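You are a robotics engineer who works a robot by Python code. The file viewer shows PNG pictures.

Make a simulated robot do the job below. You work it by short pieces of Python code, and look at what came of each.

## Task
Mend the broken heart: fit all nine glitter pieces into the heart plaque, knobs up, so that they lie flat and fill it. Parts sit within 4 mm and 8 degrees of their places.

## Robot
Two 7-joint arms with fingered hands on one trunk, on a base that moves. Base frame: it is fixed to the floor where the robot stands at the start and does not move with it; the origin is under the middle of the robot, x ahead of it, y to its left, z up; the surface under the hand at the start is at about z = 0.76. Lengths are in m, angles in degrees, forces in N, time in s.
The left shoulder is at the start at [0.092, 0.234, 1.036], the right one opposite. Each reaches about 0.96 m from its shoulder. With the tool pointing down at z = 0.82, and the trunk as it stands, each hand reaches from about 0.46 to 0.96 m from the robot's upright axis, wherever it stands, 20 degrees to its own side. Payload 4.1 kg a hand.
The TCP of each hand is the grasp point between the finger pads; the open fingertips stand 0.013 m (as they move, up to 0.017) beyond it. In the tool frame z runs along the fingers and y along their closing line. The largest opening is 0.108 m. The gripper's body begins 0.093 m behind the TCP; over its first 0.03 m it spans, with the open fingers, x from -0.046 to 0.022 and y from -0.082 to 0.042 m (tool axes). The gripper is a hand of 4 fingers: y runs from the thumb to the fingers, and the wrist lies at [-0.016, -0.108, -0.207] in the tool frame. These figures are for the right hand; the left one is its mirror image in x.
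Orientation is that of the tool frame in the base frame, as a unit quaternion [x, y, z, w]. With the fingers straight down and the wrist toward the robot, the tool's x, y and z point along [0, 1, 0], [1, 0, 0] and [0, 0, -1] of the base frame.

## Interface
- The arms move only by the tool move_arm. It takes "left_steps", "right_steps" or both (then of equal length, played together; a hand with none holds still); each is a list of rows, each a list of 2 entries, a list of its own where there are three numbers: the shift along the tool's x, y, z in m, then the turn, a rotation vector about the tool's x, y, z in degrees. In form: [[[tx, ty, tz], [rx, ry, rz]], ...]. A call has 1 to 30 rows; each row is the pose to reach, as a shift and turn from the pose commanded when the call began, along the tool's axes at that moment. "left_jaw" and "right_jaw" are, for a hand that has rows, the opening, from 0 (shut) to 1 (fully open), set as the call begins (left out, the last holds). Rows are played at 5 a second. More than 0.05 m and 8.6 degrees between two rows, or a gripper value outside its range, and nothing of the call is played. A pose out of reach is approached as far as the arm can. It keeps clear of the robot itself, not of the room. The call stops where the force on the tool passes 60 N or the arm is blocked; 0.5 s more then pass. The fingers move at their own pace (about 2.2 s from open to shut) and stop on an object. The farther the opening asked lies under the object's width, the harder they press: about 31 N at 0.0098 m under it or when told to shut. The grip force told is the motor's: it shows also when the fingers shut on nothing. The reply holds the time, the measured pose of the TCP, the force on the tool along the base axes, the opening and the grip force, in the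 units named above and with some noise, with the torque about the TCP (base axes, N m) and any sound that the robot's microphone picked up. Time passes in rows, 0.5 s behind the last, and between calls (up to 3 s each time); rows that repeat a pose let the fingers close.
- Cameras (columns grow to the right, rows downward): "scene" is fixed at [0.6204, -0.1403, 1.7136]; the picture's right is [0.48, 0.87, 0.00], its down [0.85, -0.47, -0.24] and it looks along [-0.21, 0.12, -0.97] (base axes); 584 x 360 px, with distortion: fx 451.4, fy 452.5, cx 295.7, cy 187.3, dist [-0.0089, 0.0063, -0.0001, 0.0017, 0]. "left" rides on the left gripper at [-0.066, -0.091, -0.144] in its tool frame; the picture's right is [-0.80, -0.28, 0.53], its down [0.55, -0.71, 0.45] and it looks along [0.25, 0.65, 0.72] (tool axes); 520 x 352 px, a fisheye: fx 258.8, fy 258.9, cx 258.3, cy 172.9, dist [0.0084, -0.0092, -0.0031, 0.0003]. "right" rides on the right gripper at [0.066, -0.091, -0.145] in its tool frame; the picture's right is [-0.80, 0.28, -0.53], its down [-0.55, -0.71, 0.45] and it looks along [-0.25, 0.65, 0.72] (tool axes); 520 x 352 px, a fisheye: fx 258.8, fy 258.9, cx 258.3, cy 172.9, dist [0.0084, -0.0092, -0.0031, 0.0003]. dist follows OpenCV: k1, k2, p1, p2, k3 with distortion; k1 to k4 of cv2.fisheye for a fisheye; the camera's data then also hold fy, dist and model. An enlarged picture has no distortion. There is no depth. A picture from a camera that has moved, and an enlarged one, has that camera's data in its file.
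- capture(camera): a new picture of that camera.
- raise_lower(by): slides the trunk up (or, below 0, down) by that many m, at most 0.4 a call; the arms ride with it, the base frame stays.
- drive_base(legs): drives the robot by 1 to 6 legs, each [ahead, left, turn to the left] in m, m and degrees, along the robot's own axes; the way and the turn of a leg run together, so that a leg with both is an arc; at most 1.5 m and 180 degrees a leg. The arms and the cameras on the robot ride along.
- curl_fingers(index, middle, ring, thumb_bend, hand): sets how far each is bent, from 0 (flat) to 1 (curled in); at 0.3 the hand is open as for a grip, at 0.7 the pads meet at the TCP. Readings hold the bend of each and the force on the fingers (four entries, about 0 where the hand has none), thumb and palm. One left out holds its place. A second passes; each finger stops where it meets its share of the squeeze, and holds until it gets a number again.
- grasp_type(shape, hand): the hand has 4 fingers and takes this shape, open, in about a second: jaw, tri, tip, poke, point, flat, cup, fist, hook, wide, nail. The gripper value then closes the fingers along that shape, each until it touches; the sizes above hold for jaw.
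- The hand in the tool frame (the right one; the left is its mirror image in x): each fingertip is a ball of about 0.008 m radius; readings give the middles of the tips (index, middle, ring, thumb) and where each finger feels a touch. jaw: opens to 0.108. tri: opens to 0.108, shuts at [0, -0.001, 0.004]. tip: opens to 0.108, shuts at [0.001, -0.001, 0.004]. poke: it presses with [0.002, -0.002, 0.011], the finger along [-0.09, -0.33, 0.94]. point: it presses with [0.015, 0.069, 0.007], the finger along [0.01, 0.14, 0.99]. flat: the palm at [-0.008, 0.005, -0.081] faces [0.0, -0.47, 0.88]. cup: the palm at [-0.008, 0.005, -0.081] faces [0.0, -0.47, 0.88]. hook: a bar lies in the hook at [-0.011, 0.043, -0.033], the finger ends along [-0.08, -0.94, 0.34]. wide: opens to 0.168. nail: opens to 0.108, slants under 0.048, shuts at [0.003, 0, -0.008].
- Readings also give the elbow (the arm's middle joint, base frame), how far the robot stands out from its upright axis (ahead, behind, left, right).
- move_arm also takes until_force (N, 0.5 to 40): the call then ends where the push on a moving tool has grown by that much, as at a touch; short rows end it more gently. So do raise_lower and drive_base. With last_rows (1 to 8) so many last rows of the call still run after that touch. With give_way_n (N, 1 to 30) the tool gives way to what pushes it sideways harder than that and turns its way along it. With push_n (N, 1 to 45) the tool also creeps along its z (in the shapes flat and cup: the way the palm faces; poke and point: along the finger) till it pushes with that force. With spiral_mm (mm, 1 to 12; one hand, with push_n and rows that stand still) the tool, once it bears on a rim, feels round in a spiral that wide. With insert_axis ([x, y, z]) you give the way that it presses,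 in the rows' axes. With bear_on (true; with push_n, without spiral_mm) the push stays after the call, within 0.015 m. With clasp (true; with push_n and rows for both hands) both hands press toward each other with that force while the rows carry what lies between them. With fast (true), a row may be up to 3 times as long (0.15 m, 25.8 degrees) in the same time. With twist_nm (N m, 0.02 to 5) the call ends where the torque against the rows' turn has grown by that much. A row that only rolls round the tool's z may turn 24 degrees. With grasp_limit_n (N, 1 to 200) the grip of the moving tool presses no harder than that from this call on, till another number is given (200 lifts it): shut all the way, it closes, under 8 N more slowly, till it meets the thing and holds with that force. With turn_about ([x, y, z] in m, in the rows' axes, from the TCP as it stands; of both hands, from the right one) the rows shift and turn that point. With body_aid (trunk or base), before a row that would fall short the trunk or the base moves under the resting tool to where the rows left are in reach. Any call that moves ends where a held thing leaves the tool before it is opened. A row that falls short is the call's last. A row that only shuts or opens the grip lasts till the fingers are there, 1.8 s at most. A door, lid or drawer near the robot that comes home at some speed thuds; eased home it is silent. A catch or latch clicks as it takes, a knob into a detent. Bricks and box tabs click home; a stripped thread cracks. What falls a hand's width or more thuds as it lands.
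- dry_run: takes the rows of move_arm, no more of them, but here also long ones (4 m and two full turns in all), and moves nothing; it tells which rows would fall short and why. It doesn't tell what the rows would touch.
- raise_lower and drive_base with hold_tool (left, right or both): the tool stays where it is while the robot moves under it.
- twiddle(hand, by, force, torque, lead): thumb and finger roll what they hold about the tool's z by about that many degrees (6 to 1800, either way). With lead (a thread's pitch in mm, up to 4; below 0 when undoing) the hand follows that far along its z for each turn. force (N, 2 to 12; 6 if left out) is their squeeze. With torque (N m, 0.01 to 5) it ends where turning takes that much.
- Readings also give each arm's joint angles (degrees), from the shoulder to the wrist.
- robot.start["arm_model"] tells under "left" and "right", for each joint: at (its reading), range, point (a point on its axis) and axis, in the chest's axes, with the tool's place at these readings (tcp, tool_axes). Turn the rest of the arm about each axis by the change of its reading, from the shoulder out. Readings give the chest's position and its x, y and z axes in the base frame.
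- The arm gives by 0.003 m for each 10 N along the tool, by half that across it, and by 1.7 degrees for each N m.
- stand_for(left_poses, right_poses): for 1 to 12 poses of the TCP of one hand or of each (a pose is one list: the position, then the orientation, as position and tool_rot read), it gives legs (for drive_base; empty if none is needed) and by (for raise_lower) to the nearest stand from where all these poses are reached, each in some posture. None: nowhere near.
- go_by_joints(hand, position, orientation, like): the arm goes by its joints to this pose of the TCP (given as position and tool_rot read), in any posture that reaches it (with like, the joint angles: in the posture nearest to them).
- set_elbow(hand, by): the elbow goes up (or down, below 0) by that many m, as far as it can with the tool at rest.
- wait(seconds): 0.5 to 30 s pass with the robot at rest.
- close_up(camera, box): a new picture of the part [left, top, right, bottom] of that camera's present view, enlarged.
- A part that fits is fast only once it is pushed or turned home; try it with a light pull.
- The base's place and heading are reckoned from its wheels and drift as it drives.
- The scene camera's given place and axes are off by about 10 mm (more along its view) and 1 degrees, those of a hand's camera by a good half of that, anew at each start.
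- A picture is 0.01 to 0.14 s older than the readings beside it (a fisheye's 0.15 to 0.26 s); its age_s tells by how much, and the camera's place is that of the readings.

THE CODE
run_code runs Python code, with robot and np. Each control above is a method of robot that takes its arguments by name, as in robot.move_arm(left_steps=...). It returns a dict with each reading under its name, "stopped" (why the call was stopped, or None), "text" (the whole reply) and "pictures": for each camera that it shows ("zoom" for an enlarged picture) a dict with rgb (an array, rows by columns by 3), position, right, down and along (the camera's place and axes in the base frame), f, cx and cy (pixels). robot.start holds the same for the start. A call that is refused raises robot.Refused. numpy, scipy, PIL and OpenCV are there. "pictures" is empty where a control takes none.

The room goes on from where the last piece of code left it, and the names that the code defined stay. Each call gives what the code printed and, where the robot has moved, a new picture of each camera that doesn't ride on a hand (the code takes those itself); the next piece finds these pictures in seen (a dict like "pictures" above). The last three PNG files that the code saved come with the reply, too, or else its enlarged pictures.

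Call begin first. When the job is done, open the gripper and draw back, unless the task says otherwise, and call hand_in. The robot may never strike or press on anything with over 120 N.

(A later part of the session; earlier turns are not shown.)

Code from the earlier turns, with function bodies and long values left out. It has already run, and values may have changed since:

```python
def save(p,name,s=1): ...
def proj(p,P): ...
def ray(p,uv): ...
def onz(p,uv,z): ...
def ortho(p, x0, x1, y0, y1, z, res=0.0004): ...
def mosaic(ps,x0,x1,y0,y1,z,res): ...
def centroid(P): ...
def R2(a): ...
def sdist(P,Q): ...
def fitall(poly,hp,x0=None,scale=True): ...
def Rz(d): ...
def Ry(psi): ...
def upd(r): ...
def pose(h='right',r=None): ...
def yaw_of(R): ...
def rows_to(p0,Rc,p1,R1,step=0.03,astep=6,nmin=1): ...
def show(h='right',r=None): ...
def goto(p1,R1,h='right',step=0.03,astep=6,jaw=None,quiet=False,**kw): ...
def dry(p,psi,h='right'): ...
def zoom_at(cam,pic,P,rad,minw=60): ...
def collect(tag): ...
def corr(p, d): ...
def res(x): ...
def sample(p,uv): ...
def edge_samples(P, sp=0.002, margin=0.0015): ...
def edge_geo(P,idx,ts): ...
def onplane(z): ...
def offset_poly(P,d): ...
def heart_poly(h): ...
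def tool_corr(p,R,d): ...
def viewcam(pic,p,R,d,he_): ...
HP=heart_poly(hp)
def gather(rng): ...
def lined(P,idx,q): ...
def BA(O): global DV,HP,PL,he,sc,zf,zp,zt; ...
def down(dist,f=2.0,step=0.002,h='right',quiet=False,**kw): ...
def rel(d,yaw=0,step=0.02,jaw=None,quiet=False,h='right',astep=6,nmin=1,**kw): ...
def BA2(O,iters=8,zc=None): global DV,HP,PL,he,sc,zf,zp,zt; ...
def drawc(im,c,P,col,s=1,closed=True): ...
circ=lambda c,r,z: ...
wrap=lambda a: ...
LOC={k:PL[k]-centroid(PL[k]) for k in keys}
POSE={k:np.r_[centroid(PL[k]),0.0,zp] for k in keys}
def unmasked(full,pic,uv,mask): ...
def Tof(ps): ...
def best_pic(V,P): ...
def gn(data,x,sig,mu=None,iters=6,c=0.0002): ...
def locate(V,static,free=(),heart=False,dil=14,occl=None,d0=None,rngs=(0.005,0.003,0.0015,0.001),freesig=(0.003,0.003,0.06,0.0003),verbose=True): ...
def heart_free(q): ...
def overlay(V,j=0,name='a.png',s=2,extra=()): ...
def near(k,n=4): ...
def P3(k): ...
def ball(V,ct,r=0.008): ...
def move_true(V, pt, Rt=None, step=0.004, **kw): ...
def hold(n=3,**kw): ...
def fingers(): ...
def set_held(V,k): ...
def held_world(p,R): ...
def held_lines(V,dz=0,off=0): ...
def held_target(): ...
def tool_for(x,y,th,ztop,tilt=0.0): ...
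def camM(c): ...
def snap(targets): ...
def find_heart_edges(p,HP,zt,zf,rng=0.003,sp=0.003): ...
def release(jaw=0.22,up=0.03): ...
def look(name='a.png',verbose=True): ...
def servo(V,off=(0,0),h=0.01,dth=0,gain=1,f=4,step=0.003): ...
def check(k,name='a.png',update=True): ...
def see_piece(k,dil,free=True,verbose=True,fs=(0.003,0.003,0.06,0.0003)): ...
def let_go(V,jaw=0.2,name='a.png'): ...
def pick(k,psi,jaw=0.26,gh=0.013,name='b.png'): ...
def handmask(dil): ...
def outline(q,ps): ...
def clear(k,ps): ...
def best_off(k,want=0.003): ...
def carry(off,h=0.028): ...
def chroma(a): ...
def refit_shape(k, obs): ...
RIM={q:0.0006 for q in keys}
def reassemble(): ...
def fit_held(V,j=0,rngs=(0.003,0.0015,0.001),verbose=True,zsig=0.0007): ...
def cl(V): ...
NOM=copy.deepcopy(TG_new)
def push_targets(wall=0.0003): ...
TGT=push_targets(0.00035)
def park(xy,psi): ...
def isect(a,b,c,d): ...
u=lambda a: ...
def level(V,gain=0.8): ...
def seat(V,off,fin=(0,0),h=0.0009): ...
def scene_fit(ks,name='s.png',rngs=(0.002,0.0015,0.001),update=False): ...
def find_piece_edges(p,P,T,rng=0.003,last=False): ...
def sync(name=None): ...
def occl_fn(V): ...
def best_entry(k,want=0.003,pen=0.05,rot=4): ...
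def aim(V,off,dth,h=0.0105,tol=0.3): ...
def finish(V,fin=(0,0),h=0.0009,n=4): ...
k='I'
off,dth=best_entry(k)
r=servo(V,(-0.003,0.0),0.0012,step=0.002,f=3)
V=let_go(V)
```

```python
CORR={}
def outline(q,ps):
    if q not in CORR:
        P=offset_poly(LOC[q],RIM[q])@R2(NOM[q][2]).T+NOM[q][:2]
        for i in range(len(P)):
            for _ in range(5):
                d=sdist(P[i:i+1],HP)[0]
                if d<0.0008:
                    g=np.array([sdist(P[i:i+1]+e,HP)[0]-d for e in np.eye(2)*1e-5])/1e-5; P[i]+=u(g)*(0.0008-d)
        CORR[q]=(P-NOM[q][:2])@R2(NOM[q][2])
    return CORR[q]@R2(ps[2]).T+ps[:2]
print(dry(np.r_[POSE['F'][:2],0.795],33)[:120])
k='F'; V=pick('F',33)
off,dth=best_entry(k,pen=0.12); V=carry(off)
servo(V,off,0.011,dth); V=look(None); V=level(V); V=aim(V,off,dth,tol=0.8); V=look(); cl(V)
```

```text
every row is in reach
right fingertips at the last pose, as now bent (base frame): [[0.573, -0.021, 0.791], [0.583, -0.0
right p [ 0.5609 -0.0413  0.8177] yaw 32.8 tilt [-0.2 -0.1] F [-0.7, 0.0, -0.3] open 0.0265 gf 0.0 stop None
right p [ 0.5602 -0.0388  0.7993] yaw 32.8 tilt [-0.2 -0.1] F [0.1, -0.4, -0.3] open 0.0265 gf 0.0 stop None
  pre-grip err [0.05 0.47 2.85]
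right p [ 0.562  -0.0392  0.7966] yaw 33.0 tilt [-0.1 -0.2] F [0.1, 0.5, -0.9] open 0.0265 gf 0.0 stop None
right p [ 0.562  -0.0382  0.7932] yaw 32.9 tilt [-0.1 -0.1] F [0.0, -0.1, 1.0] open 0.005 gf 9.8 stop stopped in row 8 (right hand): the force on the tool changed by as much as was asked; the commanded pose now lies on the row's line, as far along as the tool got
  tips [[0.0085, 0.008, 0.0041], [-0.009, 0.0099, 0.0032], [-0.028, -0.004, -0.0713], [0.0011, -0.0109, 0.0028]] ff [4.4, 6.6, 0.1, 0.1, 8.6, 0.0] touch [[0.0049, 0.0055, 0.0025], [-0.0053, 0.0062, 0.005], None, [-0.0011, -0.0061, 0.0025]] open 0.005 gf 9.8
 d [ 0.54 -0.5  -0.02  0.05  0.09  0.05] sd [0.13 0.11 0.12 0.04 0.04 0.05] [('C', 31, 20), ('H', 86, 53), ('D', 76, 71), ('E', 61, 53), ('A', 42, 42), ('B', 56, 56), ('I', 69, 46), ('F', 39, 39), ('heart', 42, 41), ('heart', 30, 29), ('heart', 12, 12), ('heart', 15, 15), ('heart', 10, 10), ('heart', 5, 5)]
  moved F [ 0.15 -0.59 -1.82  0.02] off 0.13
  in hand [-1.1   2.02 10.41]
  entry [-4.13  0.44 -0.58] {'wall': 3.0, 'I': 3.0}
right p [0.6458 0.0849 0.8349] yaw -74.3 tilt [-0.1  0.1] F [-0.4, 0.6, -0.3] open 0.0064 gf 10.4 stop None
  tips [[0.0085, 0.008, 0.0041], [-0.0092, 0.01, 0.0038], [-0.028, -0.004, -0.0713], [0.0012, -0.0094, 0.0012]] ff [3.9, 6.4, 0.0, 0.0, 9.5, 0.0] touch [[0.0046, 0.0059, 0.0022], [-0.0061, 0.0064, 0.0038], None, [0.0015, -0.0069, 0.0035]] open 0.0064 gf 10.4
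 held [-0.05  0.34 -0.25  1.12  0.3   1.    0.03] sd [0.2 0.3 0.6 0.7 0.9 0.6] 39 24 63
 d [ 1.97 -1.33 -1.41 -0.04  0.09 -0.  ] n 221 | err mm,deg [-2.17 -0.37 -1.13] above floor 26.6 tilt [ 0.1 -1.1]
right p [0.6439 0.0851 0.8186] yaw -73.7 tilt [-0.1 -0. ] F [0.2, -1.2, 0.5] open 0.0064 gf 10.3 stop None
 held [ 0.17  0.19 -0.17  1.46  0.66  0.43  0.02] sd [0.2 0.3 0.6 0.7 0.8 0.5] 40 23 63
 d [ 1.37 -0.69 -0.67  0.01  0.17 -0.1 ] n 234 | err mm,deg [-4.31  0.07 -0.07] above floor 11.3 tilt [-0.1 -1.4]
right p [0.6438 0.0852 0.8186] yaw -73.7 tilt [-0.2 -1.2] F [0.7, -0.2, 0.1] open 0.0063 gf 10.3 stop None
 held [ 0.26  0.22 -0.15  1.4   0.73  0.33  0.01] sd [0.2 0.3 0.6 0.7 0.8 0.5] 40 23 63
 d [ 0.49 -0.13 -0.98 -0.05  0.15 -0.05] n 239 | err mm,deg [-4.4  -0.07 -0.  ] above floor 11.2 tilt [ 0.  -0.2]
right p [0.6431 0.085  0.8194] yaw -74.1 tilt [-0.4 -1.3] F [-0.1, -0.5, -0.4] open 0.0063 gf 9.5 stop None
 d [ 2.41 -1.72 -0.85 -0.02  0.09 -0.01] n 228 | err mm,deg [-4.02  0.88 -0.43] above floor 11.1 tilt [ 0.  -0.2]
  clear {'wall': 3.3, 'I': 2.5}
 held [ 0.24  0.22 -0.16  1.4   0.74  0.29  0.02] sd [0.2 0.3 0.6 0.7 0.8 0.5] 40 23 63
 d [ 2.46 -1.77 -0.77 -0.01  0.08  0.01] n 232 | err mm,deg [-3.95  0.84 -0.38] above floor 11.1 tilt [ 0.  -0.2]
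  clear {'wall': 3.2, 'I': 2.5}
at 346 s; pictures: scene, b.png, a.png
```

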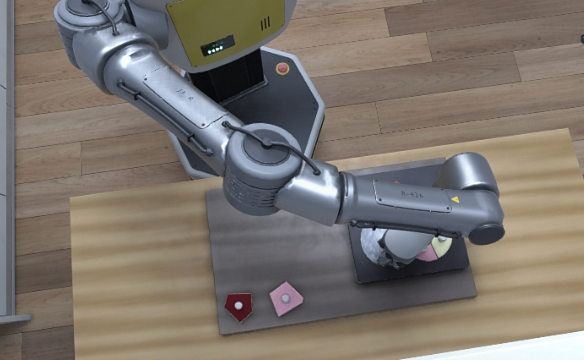

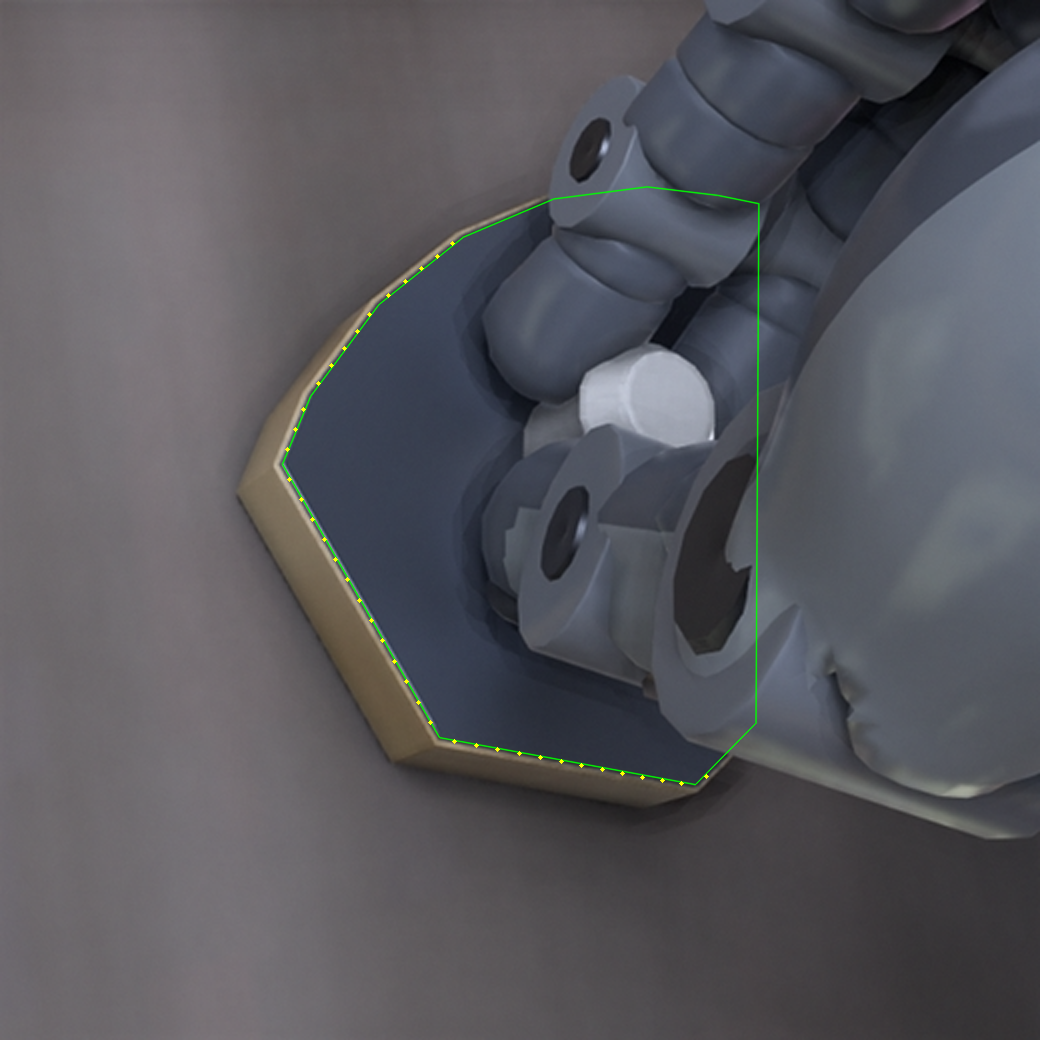

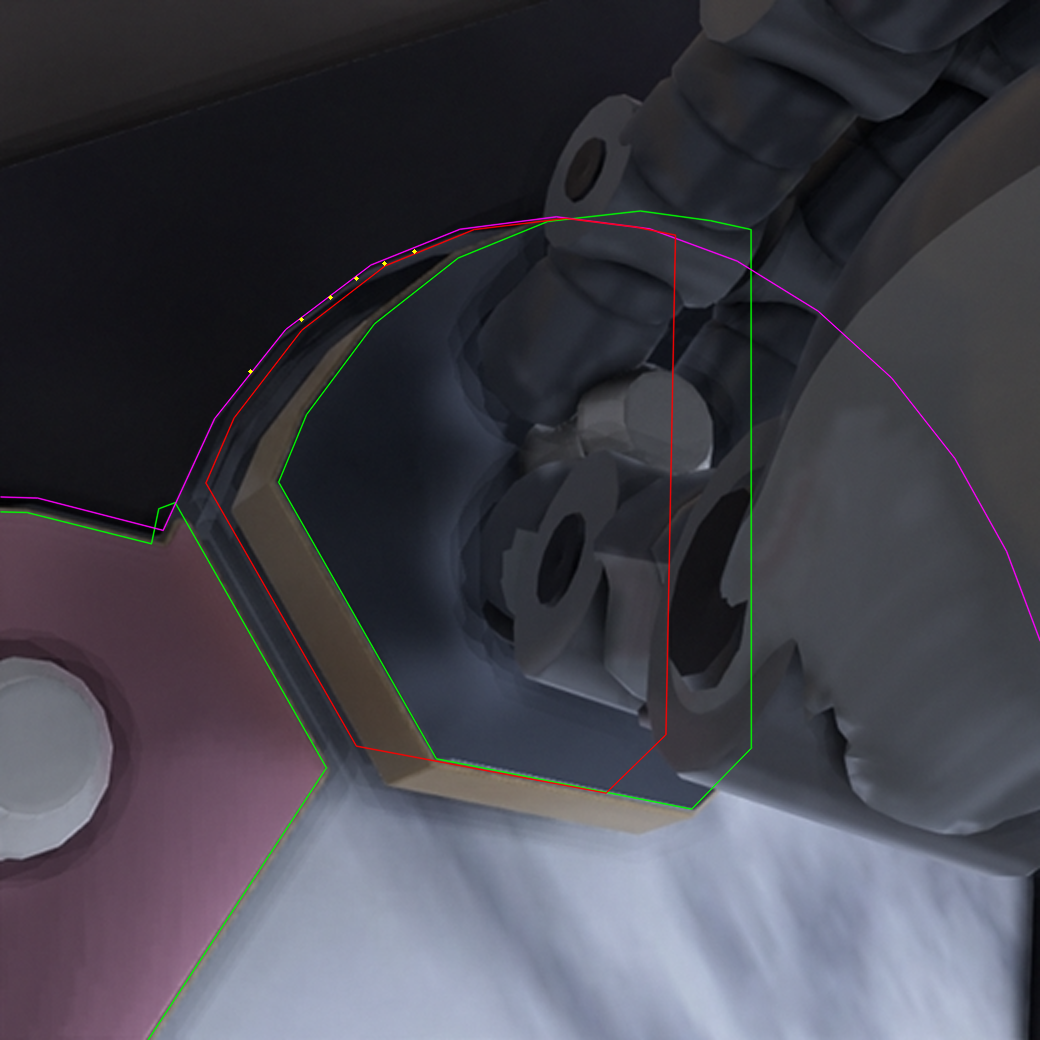

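```python
r=servo(V,off,0.002,dth,step=0.002,f=3); V=look(None); cl(V)
assert r['stopped'] is None and V['h']<0.004
fin=(0.0001,0.0004); print({q:round(v*1000,1) for q,v in clear(k,TGT[k]+[*fin,0]).items()})
V=finish(V,fin,h=0.0006); V=let_go(V)
goto([0.5,-0.05,0.87],Ry(-20),quiet=True); sync('s.png')
```

```text
right p [0.643  0.0847 0.8105] yaw -74.1 tilt [-0.3 -1.3] F [0.2, 0.2, -0.8] open 0.006 gf 9.5 stop None
 held [ 0.36  0.31 -0.32  1.85  0.31  0.9   0.04] sd [0.3 0.4 0.6 1.3 1.  0.6] 40 0 40
 d [ 0.8  -0.3  -2.07 -0.04  0.07  0.06] n 195 | err mm,deg [-3.53  0.12 -0.98] above floor 2.3 tilt [ 0.5 -0.5]
  clear {'wall': 2.6, 'I': 3.1}
{'wall': np.float64(0.3), 'I': np.float64(1.7)}
right p [0.6456 0.0869 0.8079] yaw -73.6 tilt [-0.4 -1.2] F [0.4, -0.6, -0.7] open 0.0049 gf 6.8 stop None
 held [ 0.09 -0.23 -0.28  1.88 -0.68  0.82  0.03] sd [0.3 0.4 0.6 1.3 1.  0.6] 41 0 41
 d [ 2.38 -0.77 -0.56 -0.07 -0.11  0.25] n 180 | err mm,deg [-0.97  1.17 -0.27] above floor 1.5 tilt [ 1.3 -0. ]
  clear {'wall': 1.1, 'I': 1.3}
right p [0.6477 0.0852 0.808 ] yaw -73.2 tilt [-0.2 -1.1] F [-1.0, -0.1, 0.5] open 0.0058 gf 7.6 stop None
 held [ 0.16 -0.34 -0.23  1.37 -0.43  1.23  0.03] sd [0.3 0.3 0.6 1.2 0.9 0.6] 41 0 41
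 d [ 1.4  -0.71 -0.86 -0.1  -0.1   0.24] n 184 | err mm,deg [ 0.12  0.4  -0.21] above floor 0.7 tilt [0.8 0. ]
  clear {'wall': 0.3, 'I': 1.8}
  tips [[0.0093, 0.0186, 0.0044], [-0.0104, 0.0187, 0.0034], [-0.0272, -0.008, -0.0593], [0.0005, -0.0185, 0.0032]] ff [0.0, 0.0, 0.0, 0.1, 3.3, 0.0] touch [None, None, None, [0.0035, -0.0206, 0.0126]] open 0.022 gf 0.0
right p [0.6477 0.0855 0.8371] yaw -73.1 tilt [-0.2 -0.8] F [0.0, -0.1, -0.5] open 0.0219 gf 0.2 stop None
  D n 35 err [-0.47  0.48  0.15] dz -0.11 off 0.23
  B n 56 err [-1.41  0.06  1.26] dz 0.00 off 0.01
  I n 84 err [-0.28  1.05  0.16] dz 0.01 off 0.18
  F n 43 err [-0.18  0.07 -0.14] dz 0.02 off 0.12
  heart n 18 [ 1.39 -0.   -2.67 -0.05 -0.    0.02]
 scene D n 87 87 err [-0.32  0.29  0.07] vs hand [0.01 0.   0.  ] off 0.11
 scene E n 84 83 err [-0.59 -0.11  0.99] vs hand [-0.02  0.03  0.02] off -0.01
 scene A n 63 63 err [-0.72 -0.15  0.17] vs hand [-0.02  0.01  0.11] off 0.04
 scene B n 86 79 err [-1.54  0.23  1.17] vs hand [-0.07  0.05  0.  ] off 0.13
 scene I n 83 63 err [0.15 0.95 0.17] vs hand [ 0.11  0.01 -0.06] off 0.05
 scene F n 69 69 err [-0.08 -0.26 -0.18] vs hand [ 0.1  -0.32 -0.04] off 0.13
at 359 s; pictures: scene, a.png, s.png
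```

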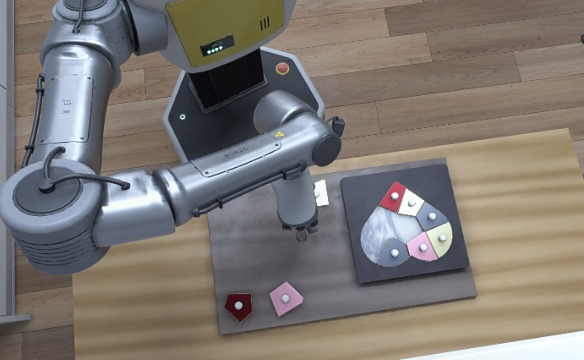

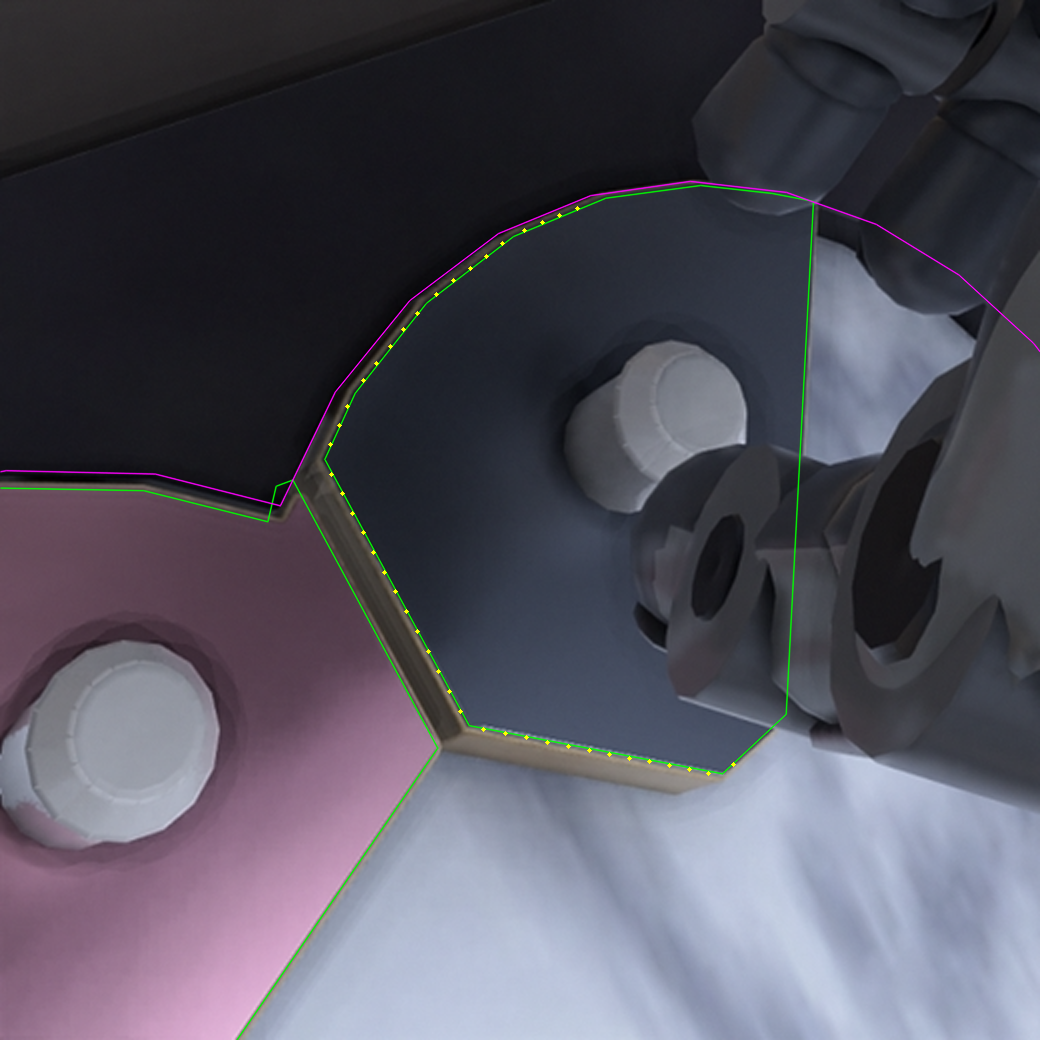

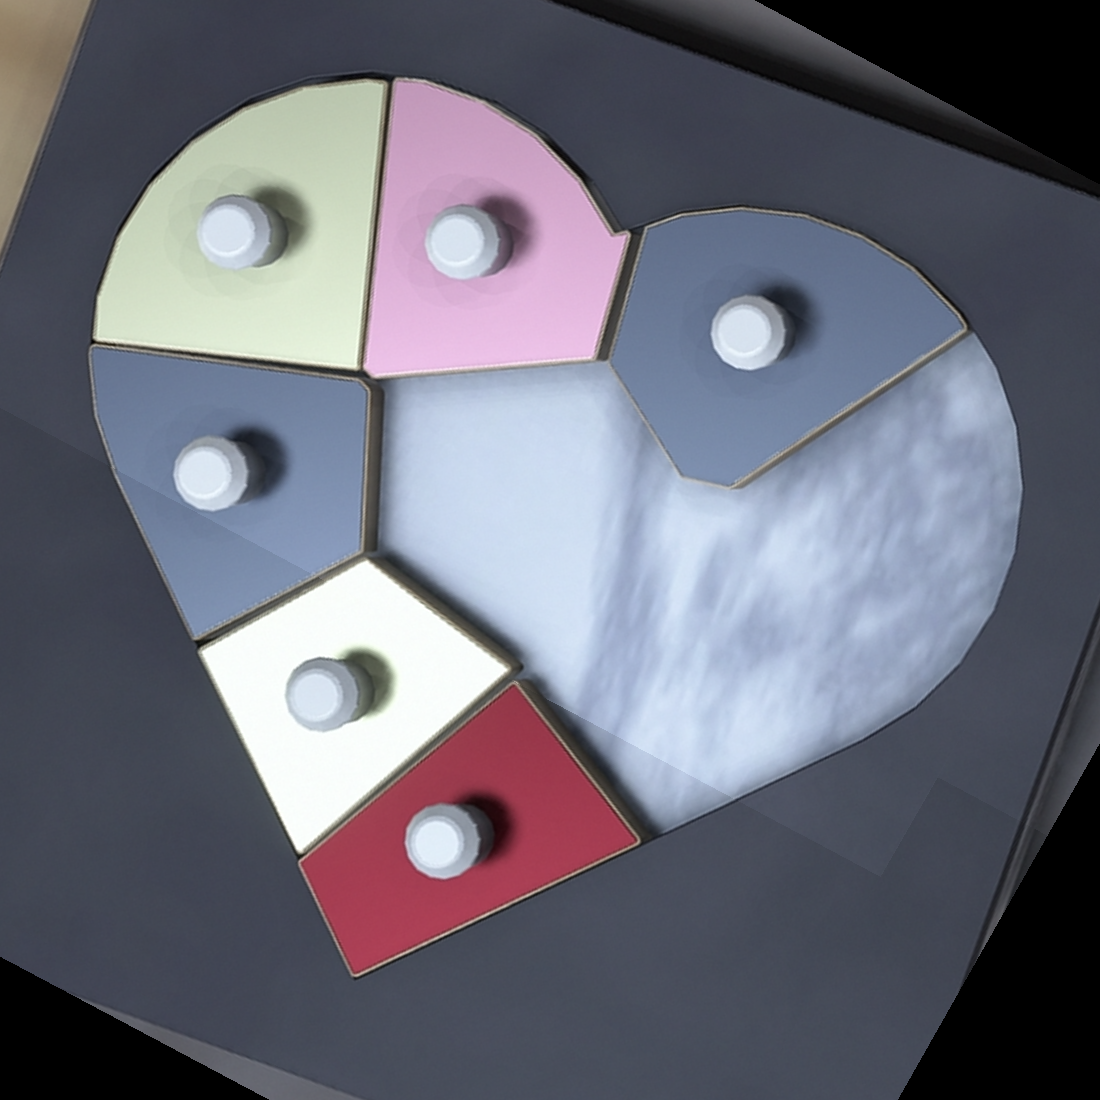

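```python
def release(jaw=0.2,up=0.03):
    rows=[[[0,0,-z],[0,0,0]] for z in (0,0,0.0008,0.0016,0.002,0.002)]
    upd(robot.move_arm(right_steps=rows,right_jaw=jaw)); fingers(); rel([0,0,up-0.002],step=0.006)
k='C'; V=pick('C',-28)
off,dth=best_entry(k,pen=0.06); V=carry(off)
servo(V,off,0.011,dth); V=look(None); V=level(V); V=aim(V,off,dth,tol=0.5); V=look(); cl(V)
```

```text
right p [0.4654 0.001  0.8182] yaw -27.9 tilt [-0.2  0.4] F [-0.6, -0.1, -0.3] open 0.0265 gf 0.0 stop None
right p [0.4627 0.003  0.7985] yaw -27.9 tilt [0. 0.] F [-0.1, 0.4, 0.0] open 0.0265 gf 0.1 stop None
  pre-grip err [-0.53  0.04  1.84]
right p [0.4636 0.0041 0.796 ] yaw -27.9 tilt [0. 0.] F [-0.5, -0.6, 0.5] open 0.0265 gf 0.0 stop None
right p [0.4649 0.0035 0.7931] yaw -27.9 tilt [0. 0.] F [0.6, 0.6, 0.0] open 0.0055 gf 8.3 stop stopped in row 8 (right hand): the force on the tool changed by as much as was asked; the commanded pose now lies on the row's line, as far along as the tool got
  tips [[0.0102, 0.0057, 0.0044], [-0.0092, 0.0099, 0.0038], [-0.0267, -0.0047, -0.0714], [0.0014, -0.0103, 0.0027]] ff [3.7, 4.7, 0.0, 0.1, 8.3, 0.0] touch [[0.0045, 0.0053, 0.003], [-0.0061, 0.0054, 0.0029], None, [0.0006, -0.0065, 0.0023]] open 0.0055 gf 8.3
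 d [ 1.08  0.91  0.35 -0.19  0.01  0.  ] sd [0.18 0.24 0.35 0.05 0.1  0.08] [('H', 18, 14), ('D', 76, 76), ('E', 44, 18), ('I', 65, 48), ('F', 56, 56), ('C', 38, 37), ('heart', 33, 32), ('heart', 13, 13), ('heart', 13, 13), ('heart', 2, 2), ('heart', 9, 6), ('heart', 4, 4)]
  moved C [-0.11 -1.24 -5.71  0.02] off 0.05
  in hand [-1.87  1.85 10.45]
  entry [-0.25  1.13 -0.4 ] {'wall': 1.2, 'F': 1.2}
right p [0.6061 0.0568 0.8353] yaw 30.8 tilt [-0.1  0.5] F [-0.3, -0.6, 0.7] open 0.0054 gf 7.2 stop None
  tips [[0.0102, 0.0057, 0.0044], [-0.0102, 0.0099, 0.0043], [-0.0267, -0.0047, -0.0714], [0.0006, -0.0113, 0.0017]] ff [3.1, 4.7, 0.2, 0.0, 6.2, 0.0] touch [[0.0048, 0.0039, 0.0022], [-0.006, 0.0057, 0.003], None, [0.0014, -0.0073, 0.0025]] open 0.0054 gf 7.2
 held [-0.2  -0.37 -0.21  1.96 -0.29  1.94  0.03] sd [0.2 0.3 0.6 0.6 0.6 0.3] 41 35 76
 d [ 0.92 -0.56 -1.99  0.11  0.15  0.26] n 488 | err mm,deg [-1.27 -0.17 -1.94] above floor 27.5 tilt [2.  0.7]
right p [0.6072 0.0584 0.8185] yaw 32.3 tilt [-0.2  0.3] F [0.0, 0.1, -0.5] open 0.0042 gf 7.1 stop None
 held [-0.24 -0.42 -0.2   2.81 -0.16  2.3   0.03] sd [0.2 0.3 0.6 0.7 0.7 0.3] 40 30 70
 d [ 0.53 -0.97 -1.16  0.    0.1   0.14] n 469 | err mm,deg [ 0.35  1.03 -0.77] above floor 10.7 tilt [2.9 1.2]
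right p [0.6069 0.0581 0.8186] yaw 32.6 tilt [2.3 1.1] F [-0.4, 0.3, 0.3] open 0.003 gf 7.1 stop None
 held [-0.23 -0.33 -0.17  2.83 -0.15  2.51  0.02] sd [0.2 0.3 0.6 0.7 0.7 0.3] 40 29 68
 d [ 0.18  0.23 -2.39  0.04  0.11  0.29] n 457 | err mm,deg [ 0.67  1.03 -0.48] above floor 10.8 tilt [0.4 0.3]
right p [0.6071 0.0565 0.817 ] yaw 32.6 tilt [2.3 1.1] F [-0.8, 1.8, 1.0] open 0.004 gf 6.9 stop None
 d [ 0.24  0.51 -2.08  0.05  0.07  0.22] n 450 | err mm,deg [-0.23  0.6  -0.55] above floor 9.8 tilt [0.9 0.6]
right p [0.6072 0.0581 0.8185] yaw 32.6 tilt [2.3 1.1] F [0.7, 0.0, 0.2] open 0.0048 gf 6.5 stop None
 d [ 0.68  0.72 -0.98  0.    0.1   0.22] n 458 | err mm,deg [-0.04  2.04 -0.4 ] above floor 11.0 tilt [0.4 0.4]
right p [0.6065 0.0578 0.8167] yaw 32.6 tilt [2.3 1.1] F [-0.3, 0.1, -0.7] open 0.0033 gf 7.2 stop None
 d [ 0.32  1.46 -1.46  0.11  0.13  0.26] n 453 | err mm,deg [ 0.04  1.19 -0.57] above floor 11.0 tilt [0.8 0.5]
  clear {'wall': 1.0, 'F': 0.8}
 held [-0.2  -0.34 -0.13  3.2  -0.15  2.44  0.02] sd [0.2 0.3 0.6 0.7 0.7 0.3] 41 28 69
 d [ 0.35  1.47 -1.51  0.13  0.12  0.27] n 454 | err mm,deg [ 0.02  1.15 -0.42] above floor 10.9 tilt [0.7 0.5]
  clear {'wall': 1.0, 'F': 0.9}
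at 386 s; pictures: scene, b.png, a.png
```

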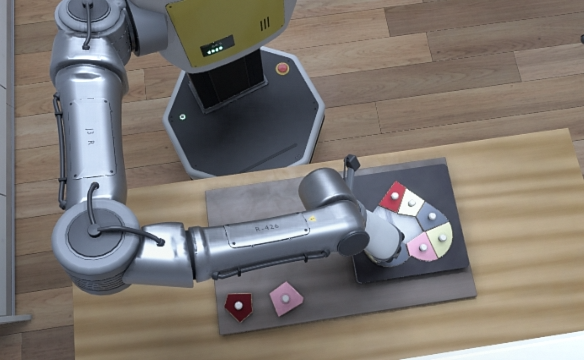

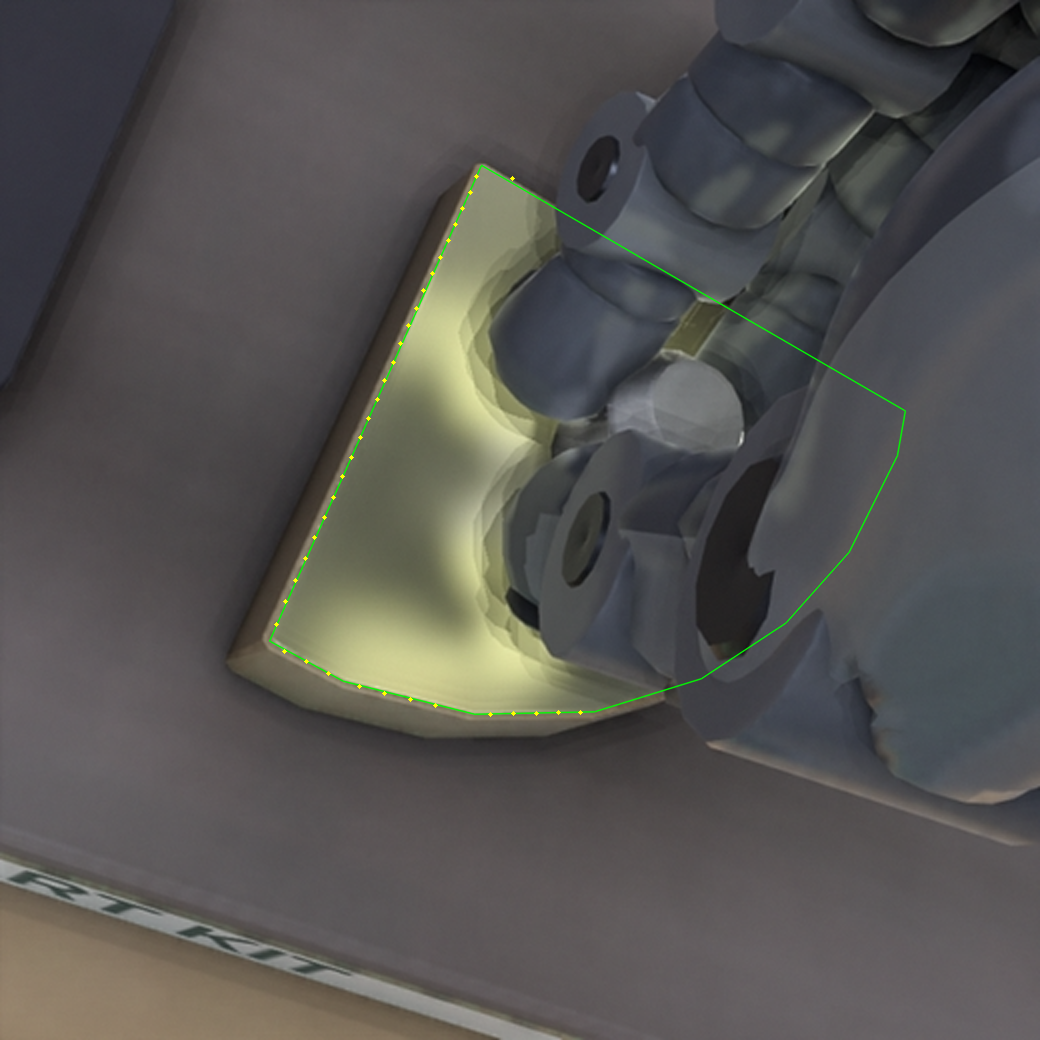

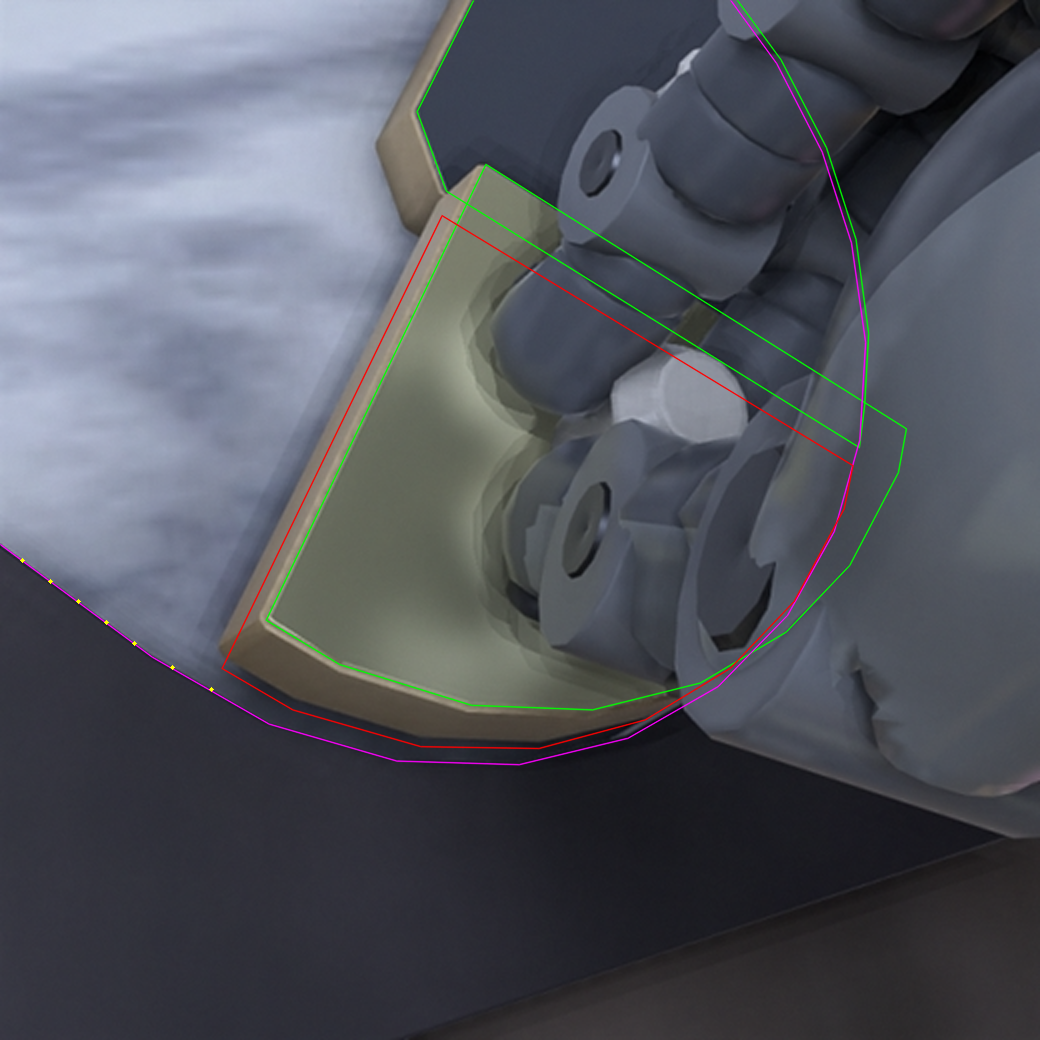

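```python
r=servo(V,off,0.002,dth,step=0.001,f=3); fingers(); V=look(); cl(V)
if r['stopped'] is None and V['h']<0.004:
    V=finish(V,(0.0001,-0.0001),h=0.0006); V=let_go(V,name='b.png')
    goto([0.58,-0.13,0.87],Ry(15),quiet=True); sync('s.png')
```

```text
right p [0.606  0.0571 0.8095] yaw 32.6 tilt [2.3 1.1] F [1.3, 0.6, -0.2] open 0.0044 gf 6.7 stop None
  tips [[0.0102, 0.0057, 0.0044], [-0.0088, 0.0091, 0.0034], [-0.0267, -0.0047, -0.0714], [0.0011, -0.0099, 0.002]] ff [4.6, 6.2, 0.0, 0.0, 5.3, 0.1] touch [[0.0048, 0.0051, 0.0045], [-0.0063, 0.0061, 0.0026], None, [0.0005, -0.0049, 0.0006]] open 0.0044 gf 6.7
 held [-0.06 -0.05  0.03  1.54  0.13  2.49  0.  ] sd [0.3 0.4 0.7 1.1 1.5 0.4] 40 0 39
 d [ 0.3   0.86 -1.92  0.09  0.1   0.25] n 434 | err mm,deg [-0.74  1.06 -0.46] above floor 1.0 tilt [-0.6 -0.6]
  clear {'wall': 0.7, 'F': 1.6}
right p [0.6063 0.0561 0.8093] yaw 33.2 tilt [2.3 1. ] F [1.1, -0.3, -0.8] open 0.0038 gf 6.6 stop None
 held [ 0.02 -0.17  0.14  2.47 -0.1   2.61 -0.01] sd [0.3 0.4 0.7 0.8 1.3 0.3] 41 0 41
 d [ 1.19  1.19 -1.04  0.09  0.13  0.27] n 437 | err mm,deg [-0.01  0.55 -0.06] above floor 0.8 tilt [0.1 0.1]
  clear {'wall': 0.7, 'F': 1.1}
right p [0.6064 0.0556 0.8092] yaw 33.2 tilt [2.3 1. ] F [0.6, 1.3, 0.6] open 0.0032 gf 6.8 stop None
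 held [ 0.15  0.11  0.12  2.55  0.01  2.49 -0.01] sd [0.3 0.4 0.7 0.8 1.4 0.4] 41 0 41
 d [ 1.23  1.17 -0.99  0.1   0.11  0.26] n 437 | err mm,deg [0.29 0.36 0.05] above floor 0.8 tilt [0.2 0. ]
  clear {'wall': 0.4, 'F': 0.9}
right p [0.6075 0.0567 0.8081] yaw 33.2 tilt [2.3 1. ] F [0.8, 2.7, 2.0] open 0.0036 gf 9.9 stop None
 held [ 0.28  0.24  0.14  2.63 -0.1   2.44 -0.01] sd [0.3 0.4 0.7 0.8 1.3 0.4] 41 0 41
 d [ 0.77 -0.5  -1.    0.07  0.05  0.14] n 438 | err mm,deg [0.36 0.33 0.08] above floor 0.3 tilt [0.2 0.1]
  clear {'wall': 0.3, 'F': 0.8}
right p [0.6076 0.0565 0.8082] yaw 33.2 tilt [2.3 1.1] F [-0.5, 3.5, 0.0] open 0.0037 gf 10.2 stop None
 held [ 0.17  0.28  0.12  2.48  0.    2.6  -0.01] sd [0.3 0.4 0.7 0.8 1.3 0.3] 41 0 41
 d [ 0.72 -0.42 -0.99  0.07  0.05  0.18] n 436 | err mm,deg [ 0.38  0.33 -0.01] above floor 0.4 tilt [ 0.2 -0.1]
  clear {'wall': 0.3, 'F': 0.9}
  tips [[0.0104, 0.0184, 0.0045], [-0.0087, 0.0175, 0.0043], [-0.0265, -0.0074, -0.0598], [-0.0013, -0.0195, 0.0027]] ff [0.0, 0.0, 0.0, 0.0, 0.0, 0.0] touch None open 0.0223 gf 0.2
right p [0.6073 0.054  0.8377] yaw 33.1 tilt [2.2 1. ] F [-0.3, 0.1, -0.8] open 0.0226 gf 0.0 stop None
  D n 80 err [-0.24  0.45  0.09] dz -0.11 off 0.05
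  E n 76 err [-0.53  0.19  1.15] dz 0.02 off 0.19
  A n 81 err [-0.89 -0.26  0.08] dz -0.01 off 0.04
  B n 78 err [-1.53 -0.23  1.16] dz -0.00 off 0.16
  I n 75 err [-0.12  0.86  0.15] dz -0.01 off -0.16
  F n 28 err [-0.26 -0.23 -0.23] dz -0.00 off 0.08
  C n 45 err [0.02 0.11 0.13] dz -0.00 off 0.13
  heart n 44 [ 0.5   0.71 -1.24  0.03  0.1   0.14]
 scene D n 87 87 err [-0.34  0.21  0.08] vs hand [-0.02 -0.08  0.  ] off 0.11
 scene E n 84 84 err [-0.59 -0.24  0.94] vs hand [-0.01 -0.12 -0.04] off -0.03
 scene A n 66 66 err [-0.75 -0.23  0.16] vs hand [-0.03 -0.08  0.02] off 0.05
 scene B n 86 80 err [-1.55  0.15  1.15] vs hand [-0.04 -0.07 -0.01] off 0.14
 scene I n 82 64 err [0.13 0.85 0.17] vs hand [ 0.02 -0.09 -0.02] off 0.04
 scene F n 69 69 err [-0.1  -0.35 -0.18] vs hand [ 0.01 -0.21 -0.02] off 0.13
 scene C n 88 84 err [-0.45 -0.15 -0.16] vs hand [-0.48 -0.26 -0.28] off -0.11
at 401 s; pictures: scene, a.png, b.png, s.png
```

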